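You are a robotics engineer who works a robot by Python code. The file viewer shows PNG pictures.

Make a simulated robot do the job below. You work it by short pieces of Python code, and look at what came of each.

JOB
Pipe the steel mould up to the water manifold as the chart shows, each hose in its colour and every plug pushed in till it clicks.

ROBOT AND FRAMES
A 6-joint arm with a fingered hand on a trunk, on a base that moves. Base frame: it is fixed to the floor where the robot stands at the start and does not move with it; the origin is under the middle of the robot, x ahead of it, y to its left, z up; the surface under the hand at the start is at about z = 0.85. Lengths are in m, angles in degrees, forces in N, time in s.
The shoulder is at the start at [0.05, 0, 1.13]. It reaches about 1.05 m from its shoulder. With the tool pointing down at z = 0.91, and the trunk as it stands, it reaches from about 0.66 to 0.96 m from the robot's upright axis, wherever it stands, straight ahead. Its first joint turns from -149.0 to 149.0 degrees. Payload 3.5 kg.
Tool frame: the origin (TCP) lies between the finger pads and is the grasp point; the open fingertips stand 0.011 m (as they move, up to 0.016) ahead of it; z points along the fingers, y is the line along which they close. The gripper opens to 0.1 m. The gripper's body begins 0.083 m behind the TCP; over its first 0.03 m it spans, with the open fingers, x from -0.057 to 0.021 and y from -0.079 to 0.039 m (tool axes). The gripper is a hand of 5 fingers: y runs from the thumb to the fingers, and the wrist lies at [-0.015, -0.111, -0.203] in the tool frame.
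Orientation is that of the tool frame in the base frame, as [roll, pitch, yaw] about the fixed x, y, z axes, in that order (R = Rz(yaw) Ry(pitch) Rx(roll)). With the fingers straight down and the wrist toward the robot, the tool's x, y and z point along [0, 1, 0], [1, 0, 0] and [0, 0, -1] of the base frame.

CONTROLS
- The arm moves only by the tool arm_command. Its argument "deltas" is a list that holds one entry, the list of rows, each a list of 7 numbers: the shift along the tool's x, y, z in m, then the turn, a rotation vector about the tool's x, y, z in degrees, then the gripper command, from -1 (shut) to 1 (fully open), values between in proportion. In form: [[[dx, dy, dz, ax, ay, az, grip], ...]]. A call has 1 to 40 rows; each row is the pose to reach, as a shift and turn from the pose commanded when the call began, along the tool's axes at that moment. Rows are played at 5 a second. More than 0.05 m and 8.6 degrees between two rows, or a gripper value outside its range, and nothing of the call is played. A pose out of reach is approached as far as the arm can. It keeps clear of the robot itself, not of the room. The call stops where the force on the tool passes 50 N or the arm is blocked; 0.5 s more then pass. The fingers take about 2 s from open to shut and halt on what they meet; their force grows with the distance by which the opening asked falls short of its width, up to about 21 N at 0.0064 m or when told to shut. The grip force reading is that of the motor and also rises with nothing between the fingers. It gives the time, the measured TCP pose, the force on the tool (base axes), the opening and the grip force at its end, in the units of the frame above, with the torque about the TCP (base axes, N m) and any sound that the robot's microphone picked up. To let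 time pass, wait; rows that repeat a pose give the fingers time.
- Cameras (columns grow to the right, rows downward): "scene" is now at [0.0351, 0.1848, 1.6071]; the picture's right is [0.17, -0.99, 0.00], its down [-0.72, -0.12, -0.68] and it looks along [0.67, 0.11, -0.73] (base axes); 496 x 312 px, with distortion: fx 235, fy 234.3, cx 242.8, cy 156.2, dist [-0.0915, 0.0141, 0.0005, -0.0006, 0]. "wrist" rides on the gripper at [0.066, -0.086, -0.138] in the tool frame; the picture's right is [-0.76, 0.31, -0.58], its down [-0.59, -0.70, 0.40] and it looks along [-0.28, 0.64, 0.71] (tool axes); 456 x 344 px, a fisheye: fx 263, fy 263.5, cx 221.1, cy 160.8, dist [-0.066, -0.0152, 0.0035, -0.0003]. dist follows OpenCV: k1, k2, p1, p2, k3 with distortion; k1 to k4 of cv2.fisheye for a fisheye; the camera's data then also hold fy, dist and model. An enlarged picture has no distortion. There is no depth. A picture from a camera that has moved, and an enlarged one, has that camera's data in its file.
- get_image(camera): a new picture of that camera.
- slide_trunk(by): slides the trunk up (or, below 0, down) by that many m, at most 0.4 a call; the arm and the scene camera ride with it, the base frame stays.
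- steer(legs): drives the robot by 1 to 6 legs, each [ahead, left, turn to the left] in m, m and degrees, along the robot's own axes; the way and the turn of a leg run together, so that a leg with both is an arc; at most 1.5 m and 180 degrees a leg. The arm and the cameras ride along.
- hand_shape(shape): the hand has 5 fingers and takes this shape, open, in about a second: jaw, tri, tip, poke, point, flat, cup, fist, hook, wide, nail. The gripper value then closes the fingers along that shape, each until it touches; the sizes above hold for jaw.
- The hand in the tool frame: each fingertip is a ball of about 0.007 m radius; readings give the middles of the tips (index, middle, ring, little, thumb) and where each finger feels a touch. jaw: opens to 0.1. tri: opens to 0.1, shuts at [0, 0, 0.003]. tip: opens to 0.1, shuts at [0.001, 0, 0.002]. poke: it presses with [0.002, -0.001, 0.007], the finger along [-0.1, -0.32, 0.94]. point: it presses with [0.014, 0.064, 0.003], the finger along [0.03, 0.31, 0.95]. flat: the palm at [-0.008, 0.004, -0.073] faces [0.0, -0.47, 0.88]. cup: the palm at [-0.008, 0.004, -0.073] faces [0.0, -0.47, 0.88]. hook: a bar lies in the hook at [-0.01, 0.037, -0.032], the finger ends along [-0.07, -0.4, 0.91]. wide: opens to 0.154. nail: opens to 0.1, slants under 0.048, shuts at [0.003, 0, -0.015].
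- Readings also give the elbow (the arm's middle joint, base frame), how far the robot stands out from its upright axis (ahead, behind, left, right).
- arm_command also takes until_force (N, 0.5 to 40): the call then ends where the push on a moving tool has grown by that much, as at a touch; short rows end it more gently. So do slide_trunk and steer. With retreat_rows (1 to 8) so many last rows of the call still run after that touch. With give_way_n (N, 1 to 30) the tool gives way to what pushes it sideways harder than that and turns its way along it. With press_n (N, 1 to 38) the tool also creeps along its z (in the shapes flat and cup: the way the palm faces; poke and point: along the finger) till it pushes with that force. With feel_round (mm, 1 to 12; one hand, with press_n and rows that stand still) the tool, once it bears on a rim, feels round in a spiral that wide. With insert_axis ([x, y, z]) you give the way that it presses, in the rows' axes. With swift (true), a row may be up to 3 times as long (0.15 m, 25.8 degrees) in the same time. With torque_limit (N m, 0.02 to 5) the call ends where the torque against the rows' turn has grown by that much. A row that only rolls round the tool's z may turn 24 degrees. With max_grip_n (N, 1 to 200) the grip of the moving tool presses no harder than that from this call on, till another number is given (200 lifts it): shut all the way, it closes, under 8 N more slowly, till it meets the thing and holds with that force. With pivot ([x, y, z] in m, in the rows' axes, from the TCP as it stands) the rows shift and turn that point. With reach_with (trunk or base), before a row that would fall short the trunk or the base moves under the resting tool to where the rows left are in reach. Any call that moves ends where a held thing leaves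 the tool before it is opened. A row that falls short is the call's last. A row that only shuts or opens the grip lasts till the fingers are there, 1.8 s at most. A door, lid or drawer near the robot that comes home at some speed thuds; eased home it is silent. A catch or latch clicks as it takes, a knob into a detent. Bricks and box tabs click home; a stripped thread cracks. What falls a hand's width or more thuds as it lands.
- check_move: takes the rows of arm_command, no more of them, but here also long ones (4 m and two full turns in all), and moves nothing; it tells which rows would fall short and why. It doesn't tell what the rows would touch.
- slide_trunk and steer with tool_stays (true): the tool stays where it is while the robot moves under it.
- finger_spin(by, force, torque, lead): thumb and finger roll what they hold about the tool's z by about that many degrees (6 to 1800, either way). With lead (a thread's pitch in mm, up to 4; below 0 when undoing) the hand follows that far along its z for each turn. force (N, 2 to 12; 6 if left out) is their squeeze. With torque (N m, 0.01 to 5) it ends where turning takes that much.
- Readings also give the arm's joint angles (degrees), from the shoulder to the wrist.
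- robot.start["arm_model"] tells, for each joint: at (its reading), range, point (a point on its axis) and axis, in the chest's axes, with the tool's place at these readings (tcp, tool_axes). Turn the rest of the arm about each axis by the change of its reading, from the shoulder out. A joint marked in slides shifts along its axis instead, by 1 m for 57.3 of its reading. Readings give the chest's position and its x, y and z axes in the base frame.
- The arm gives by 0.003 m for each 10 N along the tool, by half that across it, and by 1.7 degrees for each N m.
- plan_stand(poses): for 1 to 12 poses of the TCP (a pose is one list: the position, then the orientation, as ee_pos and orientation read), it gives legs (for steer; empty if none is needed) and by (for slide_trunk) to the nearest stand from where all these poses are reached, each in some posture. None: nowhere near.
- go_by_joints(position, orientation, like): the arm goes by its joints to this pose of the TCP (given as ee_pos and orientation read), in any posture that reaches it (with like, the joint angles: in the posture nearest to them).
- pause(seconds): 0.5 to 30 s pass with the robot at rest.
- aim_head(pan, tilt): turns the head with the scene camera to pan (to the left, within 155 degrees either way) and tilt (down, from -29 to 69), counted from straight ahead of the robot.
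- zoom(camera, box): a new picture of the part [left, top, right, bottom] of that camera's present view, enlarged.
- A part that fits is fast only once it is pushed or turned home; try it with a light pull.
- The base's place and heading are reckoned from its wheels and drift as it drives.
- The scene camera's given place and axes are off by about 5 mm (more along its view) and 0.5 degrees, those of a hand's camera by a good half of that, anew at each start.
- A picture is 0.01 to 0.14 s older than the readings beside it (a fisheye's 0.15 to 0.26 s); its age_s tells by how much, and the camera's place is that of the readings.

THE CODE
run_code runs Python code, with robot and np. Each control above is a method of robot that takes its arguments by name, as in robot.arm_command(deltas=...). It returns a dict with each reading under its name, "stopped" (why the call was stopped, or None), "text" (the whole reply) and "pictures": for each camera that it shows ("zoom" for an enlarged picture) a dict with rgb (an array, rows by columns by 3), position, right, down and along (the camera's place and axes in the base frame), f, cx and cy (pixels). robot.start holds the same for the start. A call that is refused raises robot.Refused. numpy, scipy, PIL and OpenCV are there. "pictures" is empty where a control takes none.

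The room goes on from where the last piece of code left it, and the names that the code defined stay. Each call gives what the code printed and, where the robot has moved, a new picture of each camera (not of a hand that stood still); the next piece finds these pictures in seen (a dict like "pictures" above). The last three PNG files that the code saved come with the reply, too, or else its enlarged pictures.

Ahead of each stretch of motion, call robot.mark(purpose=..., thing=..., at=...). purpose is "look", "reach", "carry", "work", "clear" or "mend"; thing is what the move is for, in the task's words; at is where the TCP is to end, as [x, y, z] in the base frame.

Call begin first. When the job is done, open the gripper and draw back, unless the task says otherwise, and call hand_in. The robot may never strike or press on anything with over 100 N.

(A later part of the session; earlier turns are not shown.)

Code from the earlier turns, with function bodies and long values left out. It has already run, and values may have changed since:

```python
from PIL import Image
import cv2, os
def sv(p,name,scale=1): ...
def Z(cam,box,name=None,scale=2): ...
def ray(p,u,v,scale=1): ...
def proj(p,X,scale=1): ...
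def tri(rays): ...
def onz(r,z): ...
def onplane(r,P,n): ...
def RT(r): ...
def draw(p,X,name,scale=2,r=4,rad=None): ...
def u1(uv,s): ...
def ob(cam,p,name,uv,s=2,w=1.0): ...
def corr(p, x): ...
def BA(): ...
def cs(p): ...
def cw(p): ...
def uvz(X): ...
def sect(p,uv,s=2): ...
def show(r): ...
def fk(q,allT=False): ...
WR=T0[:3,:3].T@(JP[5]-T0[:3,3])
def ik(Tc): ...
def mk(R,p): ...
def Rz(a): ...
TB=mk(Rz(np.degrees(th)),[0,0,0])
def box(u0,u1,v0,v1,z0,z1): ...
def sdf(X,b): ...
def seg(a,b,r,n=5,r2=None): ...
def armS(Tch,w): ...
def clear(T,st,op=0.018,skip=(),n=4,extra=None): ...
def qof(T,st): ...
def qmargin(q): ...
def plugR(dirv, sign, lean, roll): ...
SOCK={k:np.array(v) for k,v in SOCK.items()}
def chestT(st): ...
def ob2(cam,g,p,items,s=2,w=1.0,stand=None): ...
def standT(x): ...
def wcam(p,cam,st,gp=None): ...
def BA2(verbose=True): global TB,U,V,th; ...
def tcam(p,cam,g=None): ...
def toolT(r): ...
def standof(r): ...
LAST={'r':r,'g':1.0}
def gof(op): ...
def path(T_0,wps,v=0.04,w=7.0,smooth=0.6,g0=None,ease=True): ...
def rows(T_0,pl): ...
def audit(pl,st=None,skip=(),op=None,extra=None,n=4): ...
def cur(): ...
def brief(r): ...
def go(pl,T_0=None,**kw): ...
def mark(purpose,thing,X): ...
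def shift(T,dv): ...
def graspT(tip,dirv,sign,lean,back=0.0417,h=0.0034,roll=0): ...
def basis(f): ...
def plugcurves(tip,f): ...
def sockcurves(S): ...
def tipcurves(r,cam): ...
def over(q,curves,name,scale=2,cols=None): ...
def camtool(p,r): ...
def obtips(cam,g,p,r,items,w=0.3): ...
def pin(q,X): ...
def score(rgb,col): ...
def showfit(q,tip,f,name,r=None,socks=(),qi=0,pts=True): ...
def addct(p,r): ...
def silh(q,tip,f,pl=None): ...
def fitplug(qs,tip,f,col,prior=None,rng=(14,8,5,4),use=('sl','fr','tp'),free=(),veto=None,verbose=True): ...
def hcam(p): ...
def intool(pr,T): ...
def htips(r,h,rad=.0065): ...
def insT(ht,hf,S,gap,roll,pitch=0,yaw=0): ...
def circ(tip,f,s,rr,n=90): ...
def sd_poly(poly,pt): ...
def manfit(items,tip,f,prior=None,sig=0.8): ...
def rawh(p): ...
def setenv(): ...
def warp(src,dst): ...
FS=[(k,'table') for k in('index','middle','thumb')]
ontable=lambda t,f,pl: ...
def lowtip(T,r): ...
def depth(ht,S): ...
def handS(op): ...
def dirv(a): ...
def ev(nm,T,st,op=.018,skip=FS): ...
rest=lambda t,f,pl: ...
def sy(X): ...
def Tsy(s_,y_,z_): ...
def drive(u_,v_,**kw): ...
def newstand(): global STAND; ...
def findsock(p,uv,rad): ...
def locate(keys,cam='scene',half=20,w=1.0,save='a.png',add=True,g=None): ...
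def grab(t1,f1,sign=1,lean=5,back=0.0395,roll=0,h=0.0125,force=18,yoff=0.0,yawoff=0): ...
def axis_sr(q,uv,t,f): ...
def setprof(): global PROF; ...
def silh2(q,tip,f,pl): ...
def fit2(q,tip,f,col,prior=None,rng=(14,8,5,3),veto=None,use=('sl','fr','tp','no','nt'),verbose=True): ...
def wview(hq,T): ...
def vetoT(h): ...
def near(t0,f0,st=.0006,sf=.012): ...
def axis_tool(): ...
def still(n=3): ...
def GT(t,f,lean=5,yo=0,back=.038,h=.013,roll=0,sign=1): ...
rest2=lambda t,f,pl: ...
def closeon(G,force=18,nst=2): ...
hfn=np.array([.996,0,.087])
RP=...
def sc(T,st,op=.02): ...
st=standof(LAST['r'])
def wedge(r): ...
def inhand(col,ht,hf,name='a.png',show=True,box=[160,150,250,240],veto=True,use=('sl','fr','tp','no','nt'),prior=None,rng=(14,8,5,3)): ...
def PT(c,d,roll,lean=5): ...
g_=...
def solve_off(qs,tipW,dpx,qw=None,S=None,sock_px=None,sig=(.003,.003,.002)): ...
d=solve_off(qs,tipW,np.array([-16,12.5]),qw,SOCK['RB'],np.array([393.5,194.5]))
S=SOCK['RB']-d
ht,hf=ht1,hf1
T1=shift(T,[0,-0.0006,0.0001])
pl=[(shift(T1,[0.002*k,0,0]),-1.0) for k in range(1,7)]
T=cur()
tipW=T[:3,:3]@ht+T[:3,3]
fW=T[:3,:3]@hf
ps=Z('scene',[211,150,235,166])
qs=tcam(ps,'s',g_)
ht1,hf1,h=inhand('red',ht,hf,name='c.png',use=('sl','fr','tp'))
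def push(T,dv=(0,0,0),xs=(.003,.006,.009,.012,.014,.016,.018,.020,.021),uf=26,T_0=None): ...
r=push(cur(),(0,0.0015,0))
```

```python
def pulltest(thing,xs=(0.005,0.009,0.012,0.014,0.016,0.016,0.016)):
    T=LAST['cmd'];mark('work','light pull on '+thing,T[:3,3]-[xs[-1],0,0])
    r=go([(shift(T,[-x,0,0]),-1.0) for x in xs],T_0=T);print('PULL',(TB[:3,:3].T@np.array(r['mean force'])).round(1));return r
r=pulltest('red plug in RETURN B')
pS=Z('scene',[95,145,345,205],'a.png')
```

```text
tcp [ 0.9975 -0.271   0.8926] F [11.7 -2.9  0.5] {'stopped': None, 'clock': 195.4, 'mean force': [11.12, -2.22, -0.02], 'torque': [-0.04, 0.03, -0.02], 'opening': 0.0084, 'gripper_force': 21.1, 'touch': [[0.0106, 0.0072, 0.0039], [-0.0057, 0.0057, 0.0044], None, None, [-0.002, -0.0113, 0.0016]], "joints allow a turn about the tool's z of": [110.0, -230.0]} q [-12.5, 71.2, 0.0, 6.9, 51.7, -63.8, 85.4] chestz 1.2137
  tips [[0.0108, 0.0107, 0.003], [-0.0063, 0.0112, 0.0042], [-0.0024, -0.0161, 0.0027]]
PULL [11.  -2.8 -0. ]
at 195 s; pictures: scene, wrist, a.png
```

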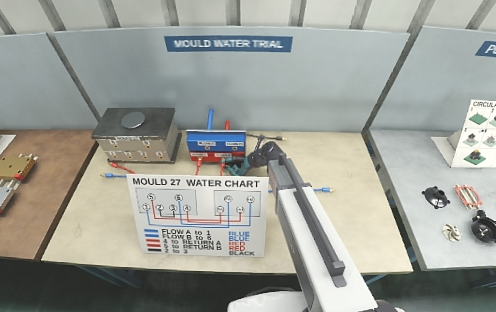

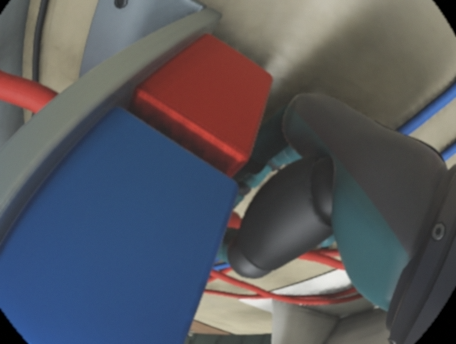

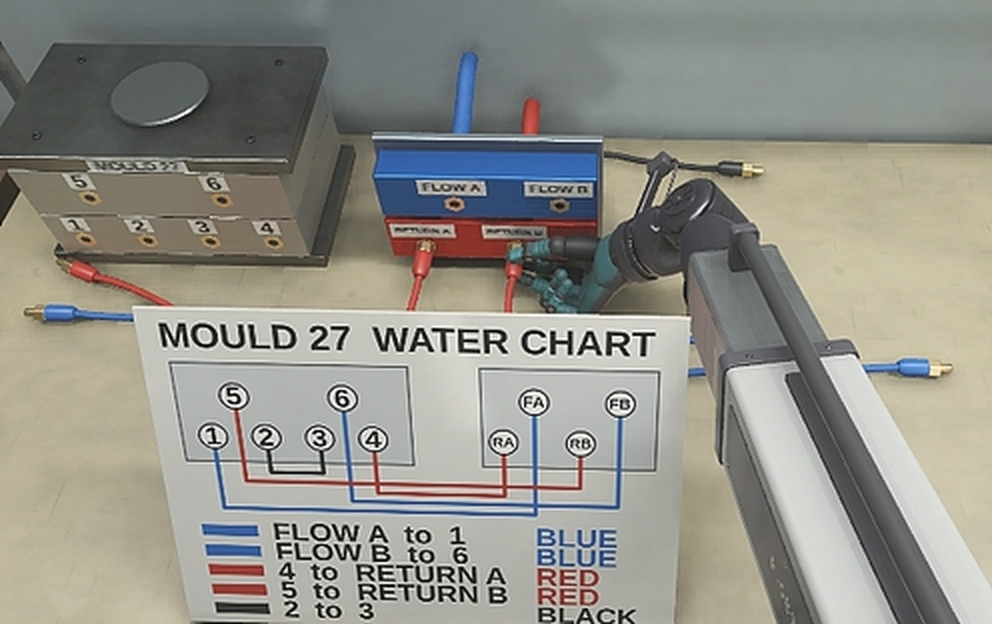

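```python
T=LAST['cmd'].copy();Tn=shift(T,[0.005,0,0.001]);g=gof(0.03)
t1,f1=RP['B1']
for z_,ro,yo in((0,0,0),(0,0,3),(0.012,0,3),(0.03,3,4)):
    Tt=shift(GT(t1,f1,5,yo,back=.0365,roll=ro),[0,0,z_]);print(z_,ro,yo,qof(Tt,st).round(1))
H=shift(GT(t1,f1,5,4,back=.0365,roll=3),[0,0,0.028])
W1=shift(Tn,[-0.004,-0.04,0.008]);W2=PT([0.965,-0.42,0.94],-8,60);W3=PT([0.915,-0.62,0.945],-55,20)
pl=[(Tn,-1.0),(Tn,g)]+path(Tn,[(W1,g,0.02),(W2,g),(W3,g),(H,g,0.03)],v=0.045,w=8,g0=g)
audit(pl,n=6)
```

```text
0 0 0 [   6.6   76.7    0.     9.8  -10.7 -112.5  170.9]
0 0 3 [   6.1   76.7    0.     9.6  -12.3 -112.   168.3]
0.012 0 3 [   6.1   77.7    0.     9.5  -12.4 -113.   168.1]
0.03 3 4 [   6.2   79.6    0.     8.6  -12.3 -111.7  167.1]
22 rows; clear [(0.0045, 1, ('middle', 'table')), (0.007, 0, ('index', 'man')), (0.008, 1, ('index', 'table')), (0.0143, 0, ('ring', 'table')), (0.0144, 0, ('boom', 'chart')), (0.0146, 0, ('thumb', 'man'))]
 qmin [ -13.   72.    0.    2.  -14. -112.   84.] qmax [  6.  86.   0.   8.  51. -64. 167.] maxstep [2. 3. 0. 1. 9. 3. 7.]
at 195 s; pictures: none, as the robot has not moved
```

```python
mark('clear','red hose at RETURN B',W1[:3,3])
r=go(pl[:6],T_0=T,max_grip_n=14) if False else None
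mark('reach','plug of the first blue hose',GT(t1,f1)[:3,3]) if False else None
plA=[(Tn,-1.0),(Tn,g)]+path(Tn,[(W1,g,0.02)],g0=g)
mark('clear','red hose at RETURN B',W1[:3,3])
r=go(plA,T_0=T,max_grip_n=14)
mark('reach','plug of the first blue hose',GT(t1,f1)[:3,3])
plB=path(cur(),[(W2,g),(W3,g),(H,g,0.03)],v=0.045,w=8)
r=go(plB)
p=Z('wrist',[130,130,290,290]);q=tcam(p,'w')
t2,f2=fit2(q,t1,f1,'blue',prior=rest2,rng=(16,10,5,3),use=('sl','fr'));showfit(q,t2,f2,'a.png',r=r)
print(t2-t1,np.degrees(np.arctan2(f2[1],f2[0])))
Z('scene',[95,135,315,205],'b.png');
```

```text
tcp [ 0.9916 -0.3083  0.9043] F [-0.8  1.5  3.7] {'stopped': None, 'clock': 198.3, 'torque': [-0.11, 0.13, -0.09], 'opening': 0.032, 'gripper_force': 0.0, 'touch': [None, [-0.0093, 0.0561, -0.0328], None, None, None], "joints allow a turn about the tool's z of": [100.0, -230.0]} q [-8.8, 72.0, 0.0, 6.4, 51.0, -67.4, 83.8] chestz 1.2146
  tips [[0.009, 0.0221, 0.004], [-0.0098, 0.0288, 0.0047], [-0.0001, -0.0239, 0.0029]]
tcp [ 0.8994 -0.6915  0.886 ] F [ 0.5  0.3 -0.3] {'stopped': None, 'clock': 202.4, 'torque': [-0.04, 0.03, -0.02], 'opening': 0.0303, 'gripper_force': 0.0, "joints allow a turn about the tool's z of": [0.0, -90.0]} q [6.3, 79.0, 0.0, 8.7, -12.2, -110.8, 166.9] chestz 1.2149
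  tips [[0.009, 0.0221, 0.004], [-0.009, 0.022, 0.0042], [-0.0001, -0.0239, 0.0029]]
edges 43 rms 1.02 prior [-0.4  4.8] tip [ 0.8971 -0.7284  0.8612] dir [ 0.034  -0.9973  0.0655] ctr [ 0.8958 -0.6905  0.8587]
[ 0.0005 -0.0013  0.0014] -88.04739635882055
at 202 s; pictures: scene, wrist, a.png, b.png
```

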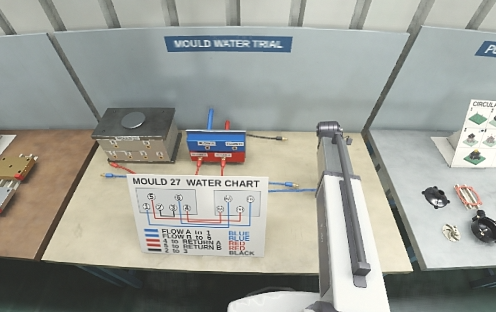

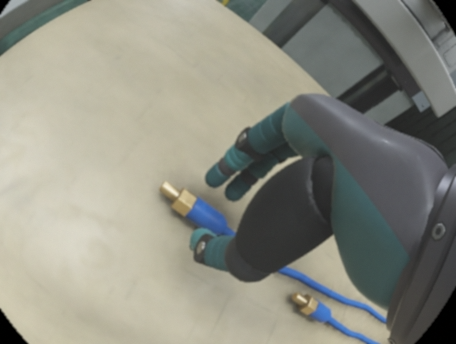

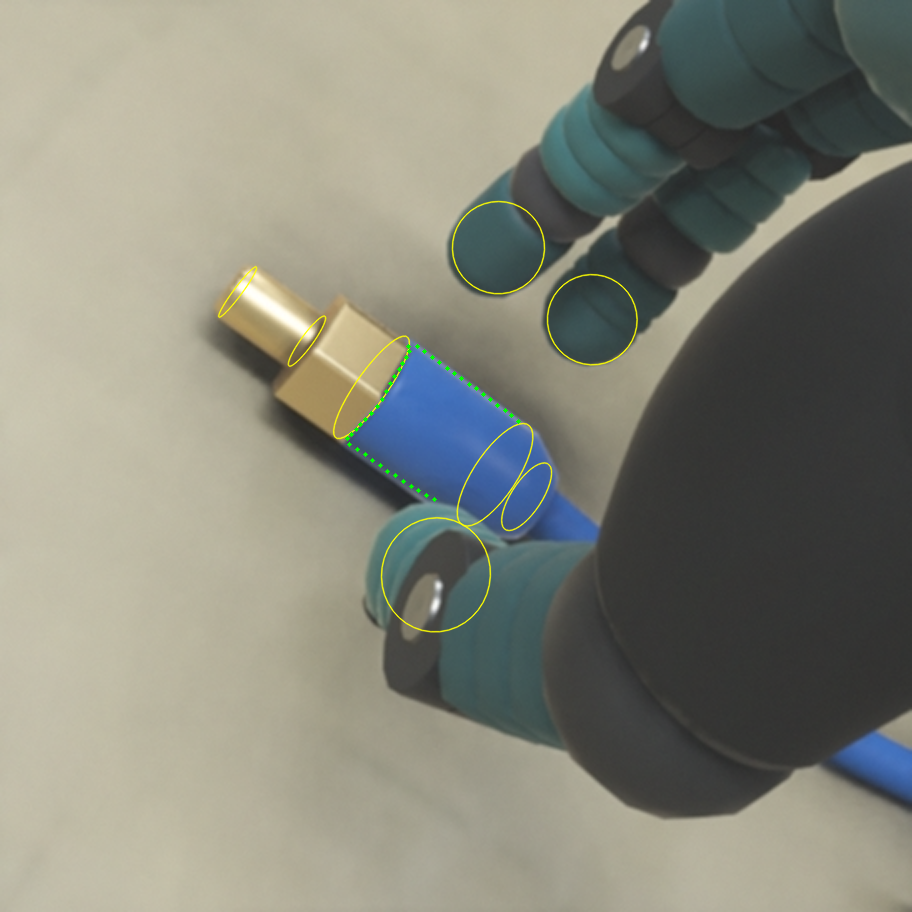

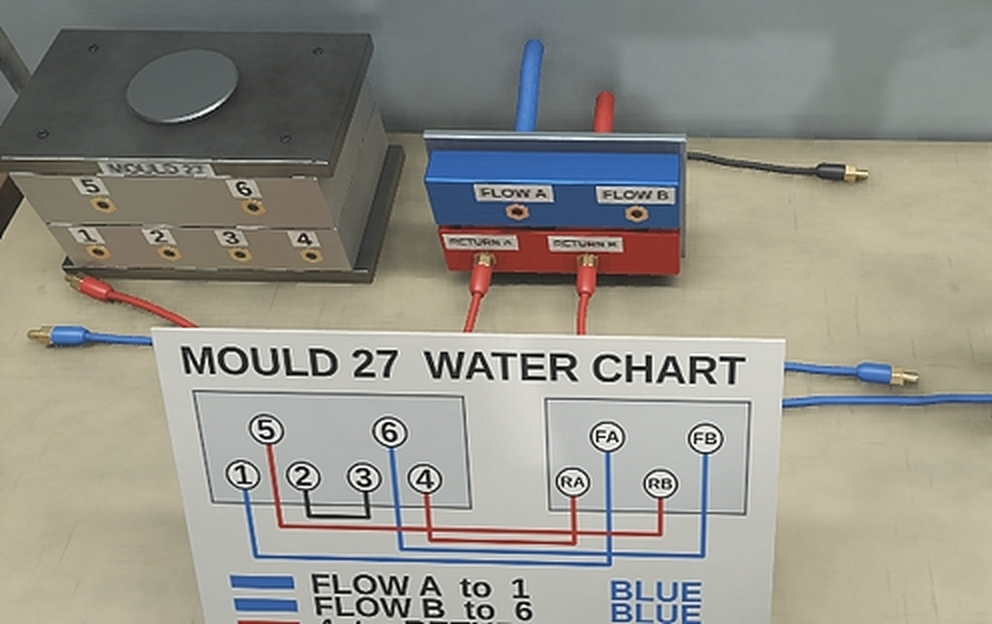

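```python
t2=np.array([0.8966,-0.7279,0.86]);f2=dirv(-89.8)
def pick(t,f,yo=0,back=.0365,lean=5,h=.0108,force=14,roll=0,sign=1):
    G=GT(t,f,lean,yo,back=back,h=h,roll=roll,sign=sign);g=LAST['g']
    pl=path(cur(),[(shift(G,[0,0,0.008]),g,0.014),(G,g,0.006)])+[(G,-1.0)]*4
    audit(pl,skip=FS,n=2)
    r=go(pl,max_grip_n=force);wedge(r);return r
def lift(zs=(0.001,0.002,0.004,0.008,0.013,0.016)):
    T=LAST['cmd'];r=go([(shift(T,[0,0,z_]),-1.0) for z_ in zs],T_0=T);wedge(r);return r
r=pick(t2,f2,yo=2)
mark('carry','blue hose plug to FLOW A',[0.985,-0.206,0.965])
r=lift()
ht,hf,h=inhand('blue',np.array([.037,-.002,.006]),hfn)
```

```text
9 rows; clear [(0.0352, 4, ('ring', 'table')), (0.0464, 4, ('little', 'table'))]
 qmin [   6.   76.    0.    9.  -12. -112.  167.] qmax [   6.   79.    0.   10.  -12. -111.  169.] maxstep [0. 1. 0. 0. 0. 1. 1.]
tcp [ 0.8968 -0.6912  0.8643] F [ 0.3 -0.   0.6] {'stopped': None, 'clock': 205.6, 'mean force': [-0.01, -0.25, 0.28], 'torque': [0.02, -0.04, -0.02], 'opening': 0.0146, 'gripper_force': 14.1, 'touch': [[0.0081, 0.0097, 0.0051], [-0.0089, 0.009, 0.0044], None, None, [-0.0002, -0.0094, 0.0039]], "joints allow a turn about the tool's z of": [0.0, -110.0]} q [6.3, 76.6, 0.0, 9.7, -12.2, -112.3, 168.3] chestz 1.2149
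  tips [[0.009, 0.0138, 0.0043], [-0.0095, 0.014, 0.0027], [0.0005, -0.0143, 0.0022]]
  touch-tip mm [[-0.9, -4.1, 0.8], [0.6, -5.0, 1.7], [-0.7, 4.9, 1.7]]
tcp [ 0.8957 -0.6922  0.8789] F [ 0.6 -0.4 -1.1] {'stopped': None, 'clock': 207.2, 'torque': [-0.01, -0.01, 0.02], 'opening': 0.0146, 'gripper_force': 13.2, 'touch': [[0.009, 0.0096, 0.0053], [-0.0091, 0.0091, 0.0046], None, None, [-0.0001, -0.0089, 0.0044]], "joints allow a turn about the tool's z of": [0.0, -100.0]} q [6.3, 77.9, 0.0, 9.5, -12.3, -113.6, 168.0] chestz 1.2149
  tips [[0.0094, 0.0126, 0.0031], [-0.0095, 0.014, 0.0027], [0.0, -0.0135, 0.0023]]
  touch-tip mm [[-0.4, -3.0, 2.2], [0.4, -4.9, 1.9], [-0.1, 4.6, 2.1]]
edges 70 rms 1.06 prior [] tip [0.0355 0.     0.0067] dir [0.9946 0.0203 0.1019] ctr [-0.0023 -0.0007  0.0028]
at 207 s; pictures: scene, wrist, a.png
```

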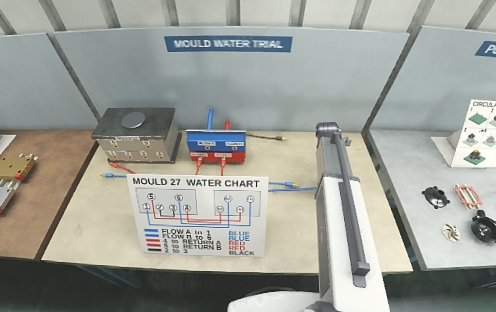

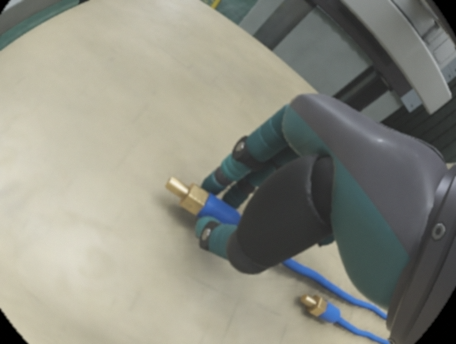

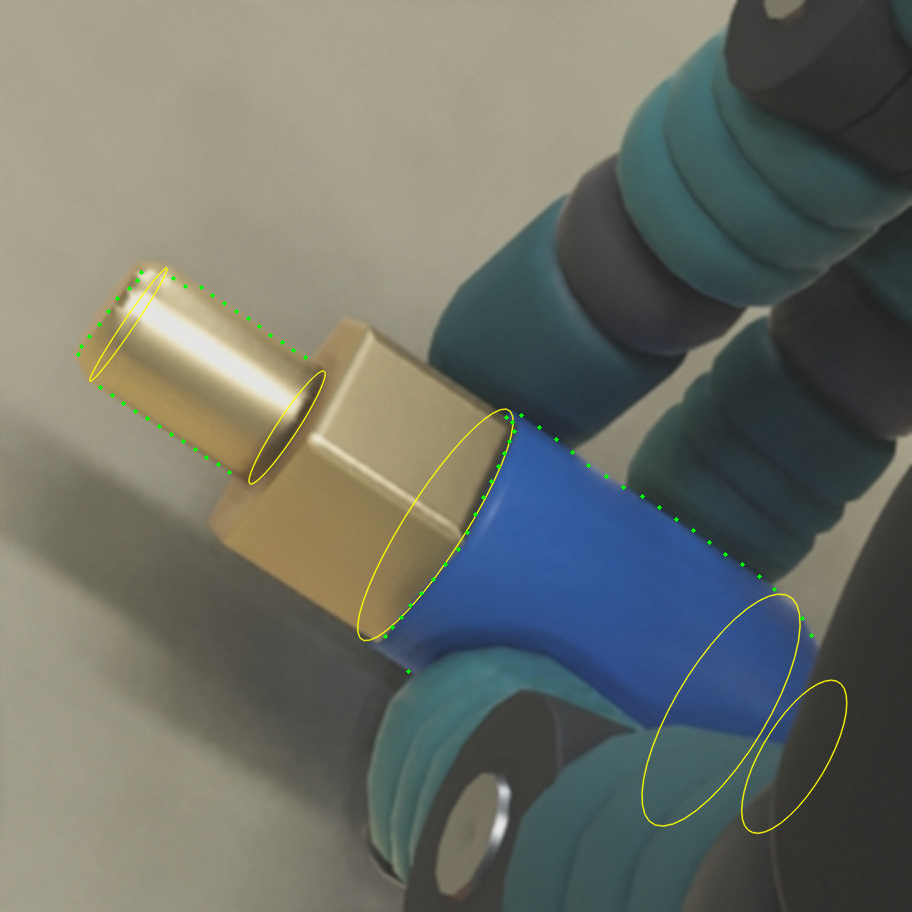

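```python
mark('mend','blue hose plug, deeper grip',[0.8965,-0.691,0.862])
T=LAST['cmd'];g=gof(0.028)
pl=[(shift(T,[0,0,-z_]),-1.0) for z_ in (0.005,0.011,0.015)]+[(shift(T,[0,0,-0.016]),g),(shift(T,[0,0.001,-0.018]),g)]+[(shift(T,[0,0.001,-0.0195]),g)]*3
r=go(pl,T_0=T);wedge(r)
```

```text
tcp [ 0.8948 -0.6916  0.8618] F [ 0.7 -0.5  3.8] {'stopped': None, 'clock': 209.2, 'mean force': [0.19, -0.47, 5.97], 'torque': [0.01, 0.07, 0.01], 'opening': 0.0313, 'gripper_force': 12.1, 'touch': [None, [-0.0134, 0.0224, 0.0116], None, None, [-0.0048, -0.0229, 0.0106]], "joints allow a turn about the tool's z of": [0.0, -110.0]} q [6.3, 76.4, 0.0, 9.7, -12.1, -112.2, 168.4] chestz 1.215
  tips [[0.0093, 0.0219, 0.0045], [-0.0087, 0.0206, 0.0031], [0.0009, -0.023, 0.0022]]
  touch-tip mm [None, [-4.7, 1.8, 8.5], [-5.7, 0.1, 8.4]]
at 209 s; pictures: scene, wrist
```

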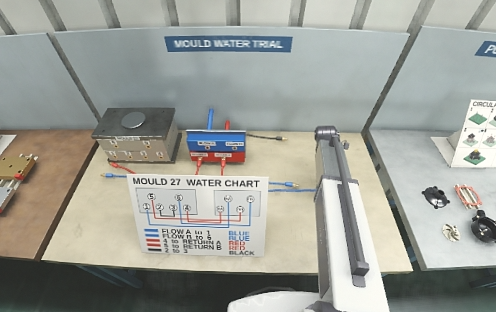

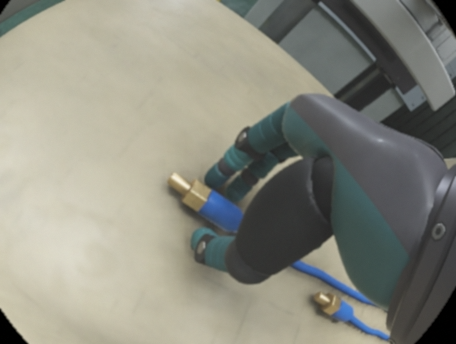

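```python
T=shift(LAST['cmd'],[0,0.0005,0.0008])
r=go([(T,-1.0)]*4,T_0=LAST['cmd'],max_grip_n=14);wedge(r)
mark('carry','blue hose plug to FLOW A',[0.985,-0.206,0.965])
r=lift((0.001,0.002,0.003,0.006,0.010,0.015,0.018))
ht,hf,h=inhand('blue',np.array([.036,-.001,.005]),hfn)
```

```text
tcp [ 0.8947 -0.6905  0.8624] F [-0.1 -1.3  3.9] {'stopped': None, 'clock': 210.4, 'mean force': [-0.87, -0.72, 3.44], 'torque': [0.05, 0.07, 0.02], 'opening': 0.0202, 'gripper_force': 13.7, 'touch': [[0.0084, 0.0117, 0.0047], [-0.0108, 0.0132, 0.0061], None, None, [0.0, -0.0065, 0.0008]], "joints allow a turn about the tool's z of": [0.0, -110.0]} q [6.2, 76.4, 0.0, 9.7, -12.1, -112.2, 168.4] chestz 1.215
  tips [[0.0087, 0.017, 0.0035], [-0.0089, 0.0148, 0.003], [0.0012, -0.0125, 0.0009]]
  touch-tip mm [[-0.3, -5.3, 1.2], [-1.9, -1.6, 3.1], [-1.2, 6.0, -0.1]]
tcp [ 0.897  -0.6907  0.8778] F [ 0.1  1.  -0.3] {'stopped': None, 'clock': 212.0, 'torque': [0.01, 0.01, -0.01], 'opening': 0.0179, 'gripper_force': 14.2, 'touch': [[0.0087, 0.0111, 0.0033], [-0.0098, 0.0112, 0.0033], None, None, [-0.0005, -0.0074, 0.0028]], "joints allow a turn about the tool's z of": [0.0, -100.0]} q [6.2, 77.9, 0.0, 9.5, -12.2, -113.6, 168.1] chestz 1.2149
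  tips [[0.0089, 0.0156, 0.0039], [-0.0089, 0.0148, 0.003], [0.0003, -0.0125, 0.0021]]
  touch-tip mm [[-0.2, -4.5, -0.6], [-0.9, -3.6, 0.3], [-0.8, 5.1, 0.7]]
edges 49 rms 1.51 prior [] tip [0.0348 0.0014 0.0087] dir [ 0.9947 -0.0912  0.0478] ctr [-0.003   0.0048  0.0069]
at 212 s; pictures: scene, wrist, a.png
```

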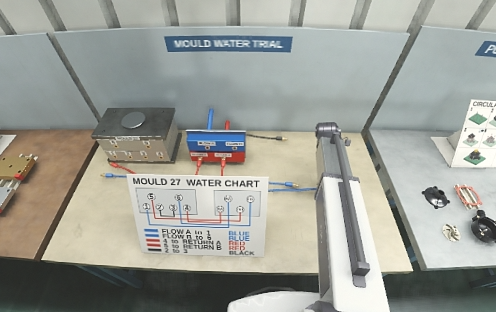

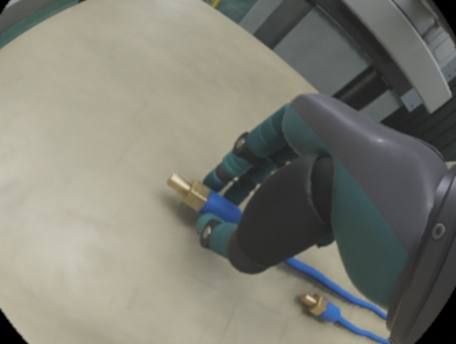

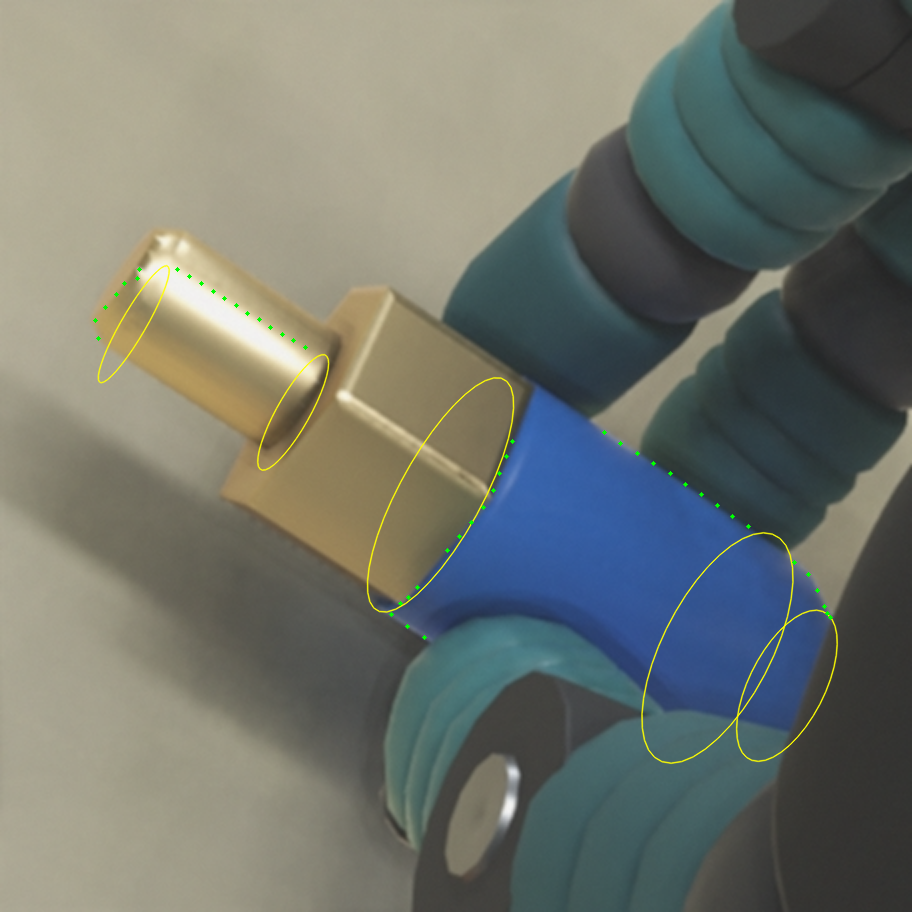

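```python
def init_from_touch(r,s=.036,pitch=.09):
    tc=r['touch'];y=((tc[0][1]+tc[1][1])/2+tc[4][1])/2;z=np.mean([tc[i][2] for i in(0,1,4)])-0.0005
    f=np.array([1,(tc[0][1]-tc[1][1])/.018*0.5,pitch]);f/=np.linalg.norm(f);return np.array([0,y,z])+f*s,f
def tprior(r):
    tc=r['touch'];y=((tc[0][1]+tc[1][1])/2+tc[4][1])/2
    return lambda t,f,pl:[((t-f*t[0])[1]-(y-0.0007))/.0005]
ht,hf,h=inhand('blue',*init_from_touch(r,.034),prior=tprior(r))
camS=tcam(seen['scene'],'s')['position'];print(camS)
def los(T,st,X,op=.018,cam=None):
    cam=camS if cam is None else cam
    S_={k:np.c_[v[:,:3]@T[:3,:3].T+T[:3,3],v[:,3]] for k,v in handS(op).items()};S_['boom']=armS(chestT(st),T[:3,3]+T[:3,:3]@WR)
    dd=cam-X;dd/=np.linalg.norm(dd);o=[]
    for k,v in S_.items():
        w=v[:,:3]-X;a=np.clip(w@dd,0,None);o.append((round(float((np.linalg.norm(w-a[:,None]*dd,axis=1)-v[:,3]).min()),3),k))
    return sorted(o)[:3]
for k in('FA','FB'):
  for rl_ in (20,29,40,50,60,70):
    I=insT(ht,hf,SOCK[k],0.005,rl_);print(k,rl_,qof(I,st).round(0),clear(I,st,n=2),los(I,st,SOCK[k]-[.006,0,0]))
```

```text
edges 73 rms 1.19 prior [0.3] tip [0.0358 0.002  0.0053] dir [0.9953 0.0196 0.0945] ctr [-0.002   0.0013  0.0017]
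[ 0.3972 -0.3639  1.673 ]
FA 20 [-38.  88.   0.  11. -17. -94. 125.] [(0.0245, 'index', 'man'), (0.0333, 'thumb', 'man')] [(-0.009, 'palm'), (0.002, 'boom'), (0.014, 'fore')]
FA 29 [-35.  88.   0.  10.  -9. -88. 124.] [(0.0245, 'index', 'man'), (0.0333, 'thumb', 'man')] [(-0.002, 'palm'), (-0.001, 'boom'), (0.005, 'fore')]
FA 40 [-32.  88.   0.   9.   0. -82. 120.] [(0.0245, 'index', 'man'), (0.0333, 'thumb', 'man')] [(-0.005, 'palm'), (-0.001, 'thumb'), (0.004, 'fore')]
FA 50 [-28.  87.   0.   8.  10. -77. 116.] [(0.0245, 'index', 'man'), (0.0306, 'boom', 'chart')] [(-0.007, 'thumb'), (0.006, 'palm'), (0.013, 'fore')]
FA 60 [-25.  85.   0.   7.  20. -73. 111.] [(0.0177, 'boom', 'chart'), (0.0245, 'index', 'man')] [(-0.009, 'thumb'), (0.021, 'index'), (0.021, 'ring')]
FA 70 [-22.  83.   0.   6.  31. -69. 104.] [(0.0012, 'boom', 'chart'), (0.0245, 'index', 'man')] [(-0.004, 'thumb'), (0.022, 'index'), (0.027, 'ring')]
FB 20 [-29.  88.   0.   8. -18. -91. 117.] [(0.0245, 'index', 'man'), (0.0333, 'thumb', 'man')] [(-0.001, 'boom'), (0.0, 'palm'), (0.007, 'fore')]
FB 29 [-26.  88.   0.   7.  -9. -87. 115.] [(0.0245, 'index', 'man'), (0.0333, 'thumb', 'man')] [(-0.003, 'palm'), (-0.001, 'boom'), (0.001, 'thumb')]
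FB 40 [-22.  88.   0.   6.   1. -82. 111.] [(0.0248, 'index', 'man'), (0.0333, 'thumb', 'man')] [(-0.006, 'thumb'), (0.004, 'palm'), (0.013, 'fore')]
FB 50 [-18.  87.   0.   5.  11. -79. 106.] [(0.0248, 'index', 'man'), (0.0307, 'boom', 'chart')] [(-0.009, 'thumb'), (0.02, 'ring'), (0.021, 'index')]
FB 60 [-15.  85.   0.   5.  22. -76. 101.] [(0.0185, 'boom', 'chart'), (0.0248, 'index', 'man')] [(-0.005, 'thumb'), (0.021, 'index'), (0.026, 'ring')]
FB 70 [-12.  82.   0.   5.  33. -74.  95.] [(0.0215, 'boom', 'chart'), (0.0248, 'index', 'man')] [(0.001, 'thumb'), (0.022, 'index'), (0.032, 'ring')]
at 212 s; pictures: a.png
```

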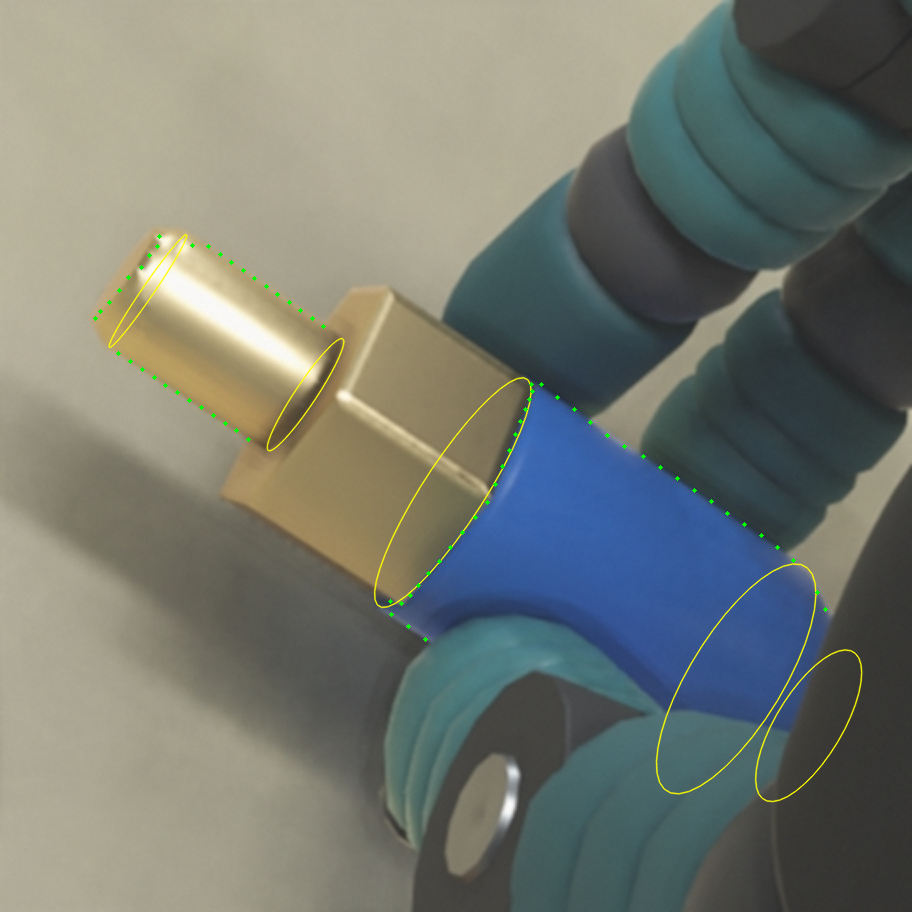

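```python
T=cur()
A1=PT([0.91,-0.665,0.905],-75,8);A2=PT([0.935,-0.59,0.93],-45,16);A3=PT([0.95,-0.48,0.95],-18,28);A4=PT([0.948,-0.36,0.972],-5,33)
IV=shift(insT(ht,hf,SOCK['FA'],0.045,35),[0,0,0.004])
pl=path(T,[(A1,-1.0,0.02),(A2,-1.0),(A3,-1.0),(A4,-1.0),(IV,-1.0)],v=0.03,w=6);audit(pl,skip=FS,n=4)
pl1=path(T,[(A1,-1.0,0.02),(A2,-1.0),(A3,-1.0),(A4,-1.0)],v=0.03,w=6);audit(pl1,skip=FS,n=4)
r=go(pl1);wedge(r)
ht1,hf1,h=inhand('blue',ht,hf,prior=tprior(r))
```

```text
24 rows; clear [(0.0342, 13, ('boom', 'chart')), (0.0539, 0, ('ring', 'table')), (0.0592, 17, ('index', 'man')), (0.0623, 16, ('thumb', 'man'))]
 qmin [ -35.   78.    0.    4.  -17. -113.  117.] qmax [  6.  89.   0.   9.  -4. -85. 167.] maxstep [3. 1. 0. 1. 2. 3. 4.]
19 rows; clear [(0.034, 14, ('boom', 'chart')), (0.0538, 0, ('ring', 'table')), (0.0599, 18, ('index', 'man')), (0.0616, 17, ('thumb', 'man'))]
 qmin [ -22.   78.    0.    4.  -17. -113.  116.] qmax [  6.  89.   0.   9.  -5. -86. 167.] maxstep [2. 1. 0. 1. 2. 3. 4.]
tcp [ 0.9456 -0.3586  0.9735] F [1.  0.7 0.6] {'stopped': None, 'clock': 216.3, 'torque': [0.0, 0.01, 0.03], 'opening': 0.0183, 'gripper_force': 13.8, 'touch': [[0.0079, 0.0113, 0.0039], [-0.0087, 0.0114, 0.0037], None, None, [0.0013, -0.007, 0.003]], "joints allow a turn about the tool's z of": [70.0, -40.0]} q [-21.8, 88.7, 0.0, 4.2, -5.5, -86.4, 116.0] chestz 1.2137
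  tips [[0.0078, 0.0161, 0.0034], [-0.0089, 0.0148, 0.003], [0.0008, -0.0121, 0.0008]]
  touch-tip mm [[0.1, -4.8, 0.5], [0.2, -3.4, 0.7], [0.5, 5.1, 2.2]]
edges 69 rms 0.56 prior [0.] tip [0.0368 0.0011 0.0074] dir [ 0.9903 -0.0115  0.1381] ctr [-0.0009  0.0015  0.0022]
at 216 s; pictures: scene, wrist, a.png
```

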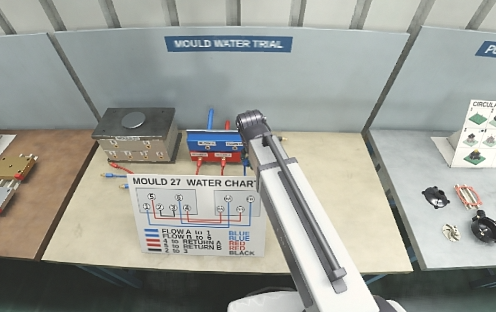

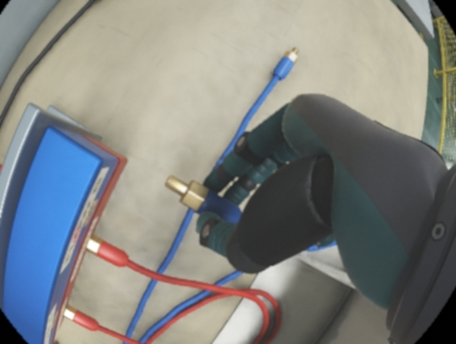

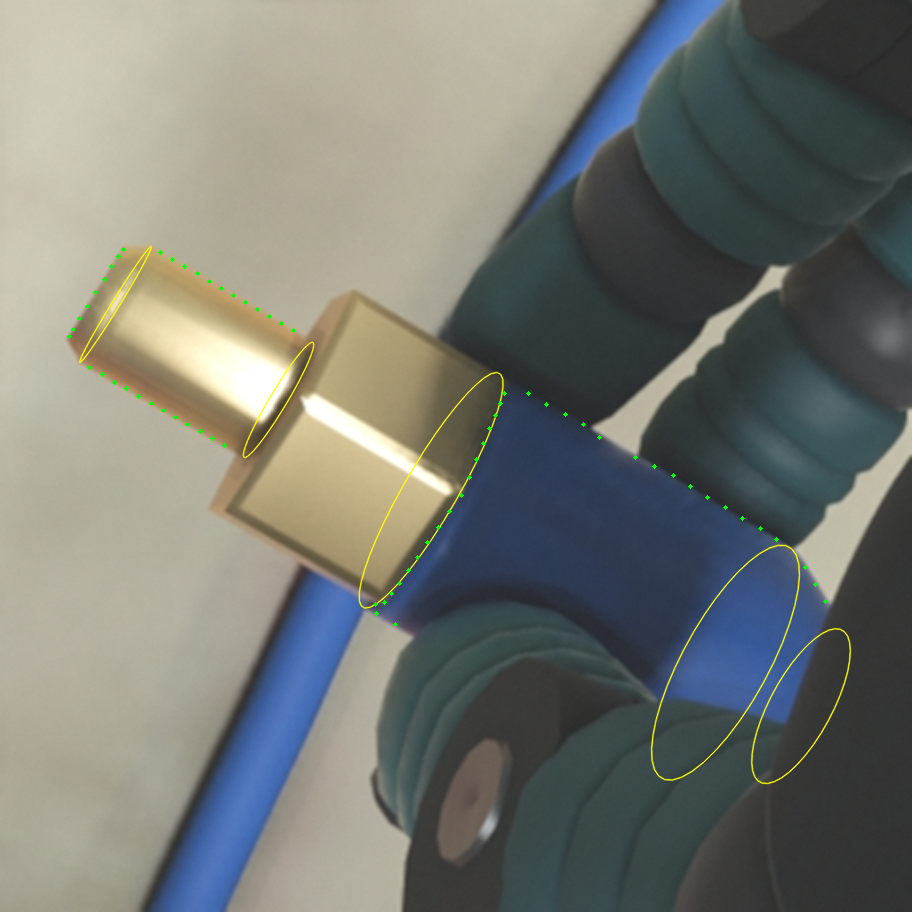

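```python
ht,hf=ht1,hf1
r=robot.pause(seconds=1.0);LAST['r']=r;brief(r);wedge(r)
ht1,hf1,h=inhand('blue',ht,hf,prior=tprior(r))
Z('wrist',[110,200,340,344],'b.png');
```

```text
tcp [ 0.9457 -0.3588  0.9735] F [ 1.1 -0.1  0.9] {'stopped': None, 'clock': 217.5, 'mean force': [0.34, -0.41, 0.28], 'torque': [-0.01, -0.01, 0.02], 'opening': 0.0176, 'gripper_force': 14.1, 'touch': [[0.0074, 0.0105, 0.0039], [-0.0088, 0.0107, 0.0042], None, None, [0.0015, -0.0069, 0.0032]]} q [-21.8, 88.7, 0.0, 4.2, -5.4, -86.4, 115.9] chestz 1.2137
  tips [[0.0079, 0.016, 0.0048], [-0.0089, 0.0148, 0.003], [0.0008, -0.0121, 0.0008]]
  touch-tip mm [[-0.5, -5.5, -0.9], [0.1, -4.1, 1.2], [0.7, 5.2, 2.4]]
edges 70 rms 0.64 prior [0.9] tip [0.0369 0.0013 0.0078] dir [ 0.9894 -0.0072  0.1453] ctr [-0.0007  0.0016  0.0023]
at 217 s; pictures: scene, wrist, a.png, b.png
```

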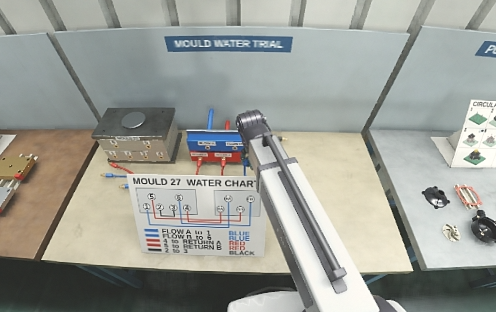

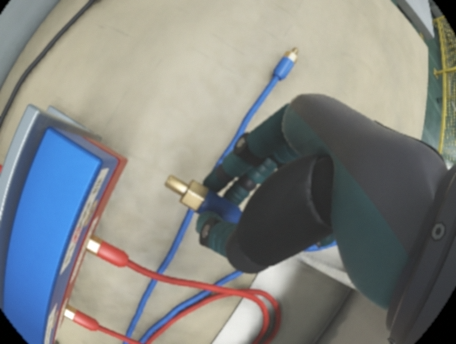

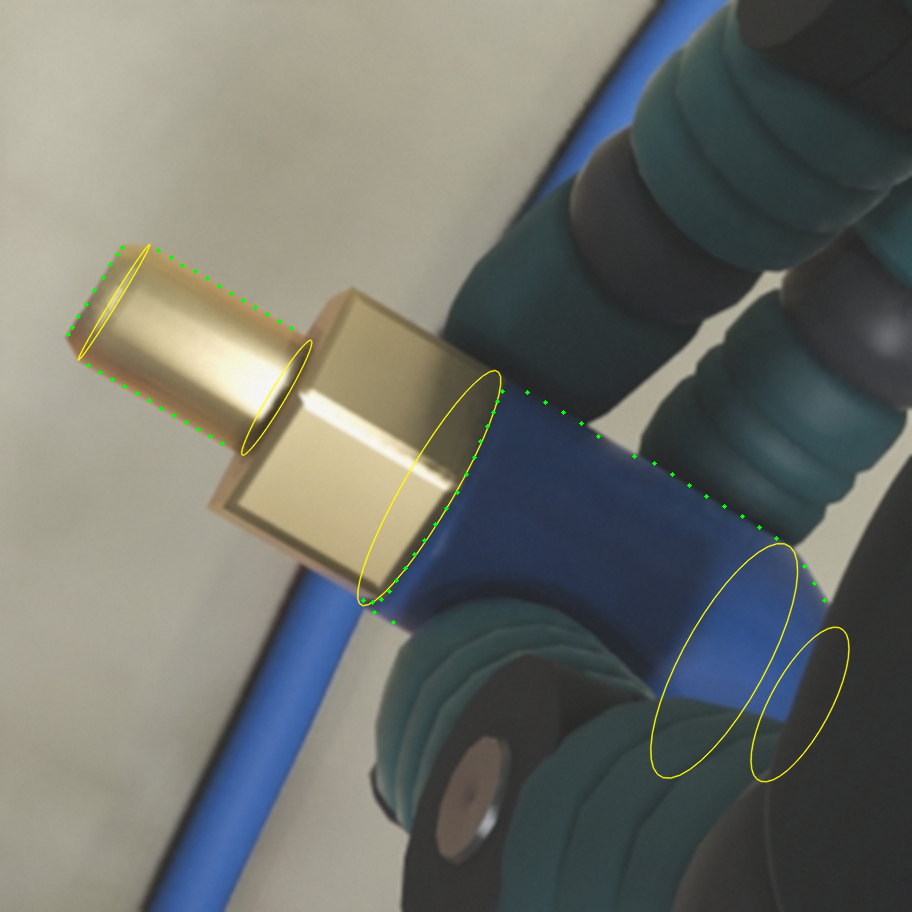

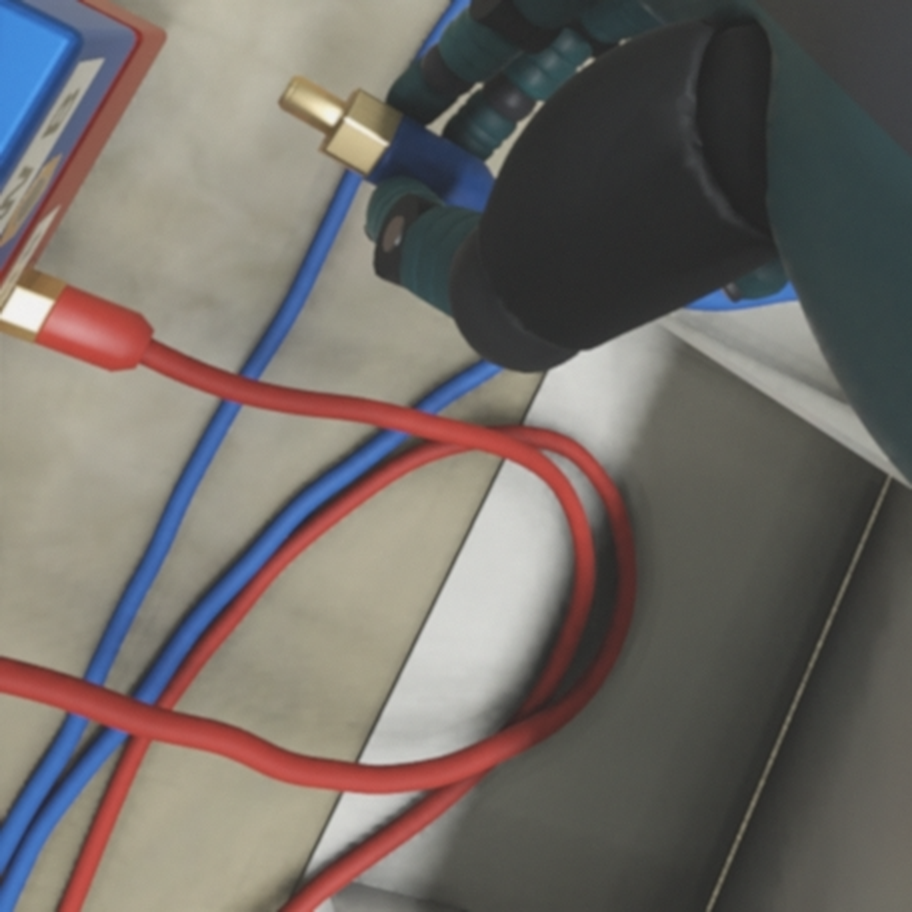

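```python
hprev=h
def imshift(a,b,box=(30,120,200,290)):
    A=cv2.cvtColor(a['rgb'],cv2.COLOR_RGB2GRAY).astype(np.float32)[box[1]:box[3],box[0]:box[2]];B=cv2.cvtColor(b['rgb'],cv2.COLOR_RGB2GRAY).astype(np.float32)[box[1]:box[3],box[0]:box[2]]
    W=np.eye(2,3,dtype=np.float32);cv2.findTransformECC(A,B,W,cv2.MOTION_TRANSLATION,(3,100,1e-6),None,5);return W[:,2]
r=robot.pause(seconds=1.0);LAST['r']=r;wedge(r);print([r['fingertips'][i] for i in (0,1,4)])
ht2,hf2,h=inhand('blue',ht1,hf1,prior=tprior(r),show=False)
print('image shift px (7 px/mm)',imshift(hprev,h))
```

```text
touch-tip mm [[0.3, -4.8, -0.6], [0.4, -3.7, 0.8], [0.2, 5.2, 2.6]]
[[0.0079, 0.016, 0.0048], [-0.0089, 0.0148, 0.003], [0.0008, -0.0121, 0.0008]]
edges 70 rms 0.6 prior [0.4] tip [0.0369 0.0013 0.0077] dir [ 0.9897 -0.0083  0.1432] ctr [-0.0007  0.0016  0.0023]
image shift px (7 px/mm) [0.0804 0.0075]
at 218 s; pictures: scene, wrist, 318_zoom.png
```

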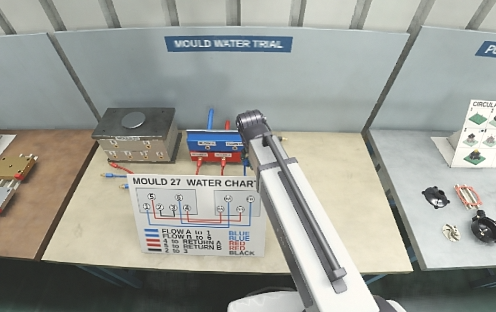

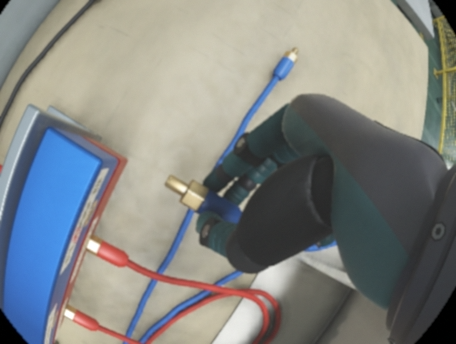

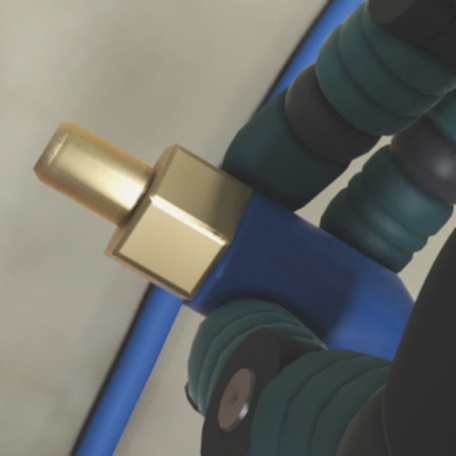

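```python
ht,hf=ht2,hf2
pw=Z('wrist',[45,190,145,330]);qw=tcam(pw,'w')
over(qw,sockcurves(SOCK['FB'])+sockcurves(SOCK['FA'])+plugcurves(SOCK['RB']+[.0135,0,0],[1.,0,0])+plugcurves(SOCK['RA']+[.0135,0,0],[1.,0,0]),'a.png')
pw2=Z('wrist',[70,190,130,250],'b.png');qw2=tcam(pw2,'w');print(pin(qw2,SOCK['FB'])*2+.5,qw2['position'])
for k in('RB','RA'):
    ts,fs=fit2(qw,SOCK[k]+[0.0135,0,0],[1,0,0],'red',prior=lambda t,f,pl:[(t[2]-0.8953)/0.0002,f[2]/0.005],use=('sl','fr','tp'));print(k,ts-fs*.0135-SOCK[k])
```

```text
[[422.0528 381.892 ]] [ 0.9994 -0.3702  1.1347]
edges 62 rms 0.53 prior [-0.4  0.1] tip [ 1.0349 -0.2667  0.8952] dir [0.9998 0.0194 0.0007] ctr [ 0.9969 -0.2674  0.8952]
RB [ 0.0021 -0.0011 -0.0001]
edges 62 rms 0.5 prior [-0.6  0.7] tip [ 1.0348 -0.1665  0.8952] dir [ 0.9999 -0.0137  0.0037] ctr [ 0.9968 -0.166   0.895 ]
RA [ 0.0019 -0.0003 -0.0002]
at 218 s; pictures: a.png, b.png
```

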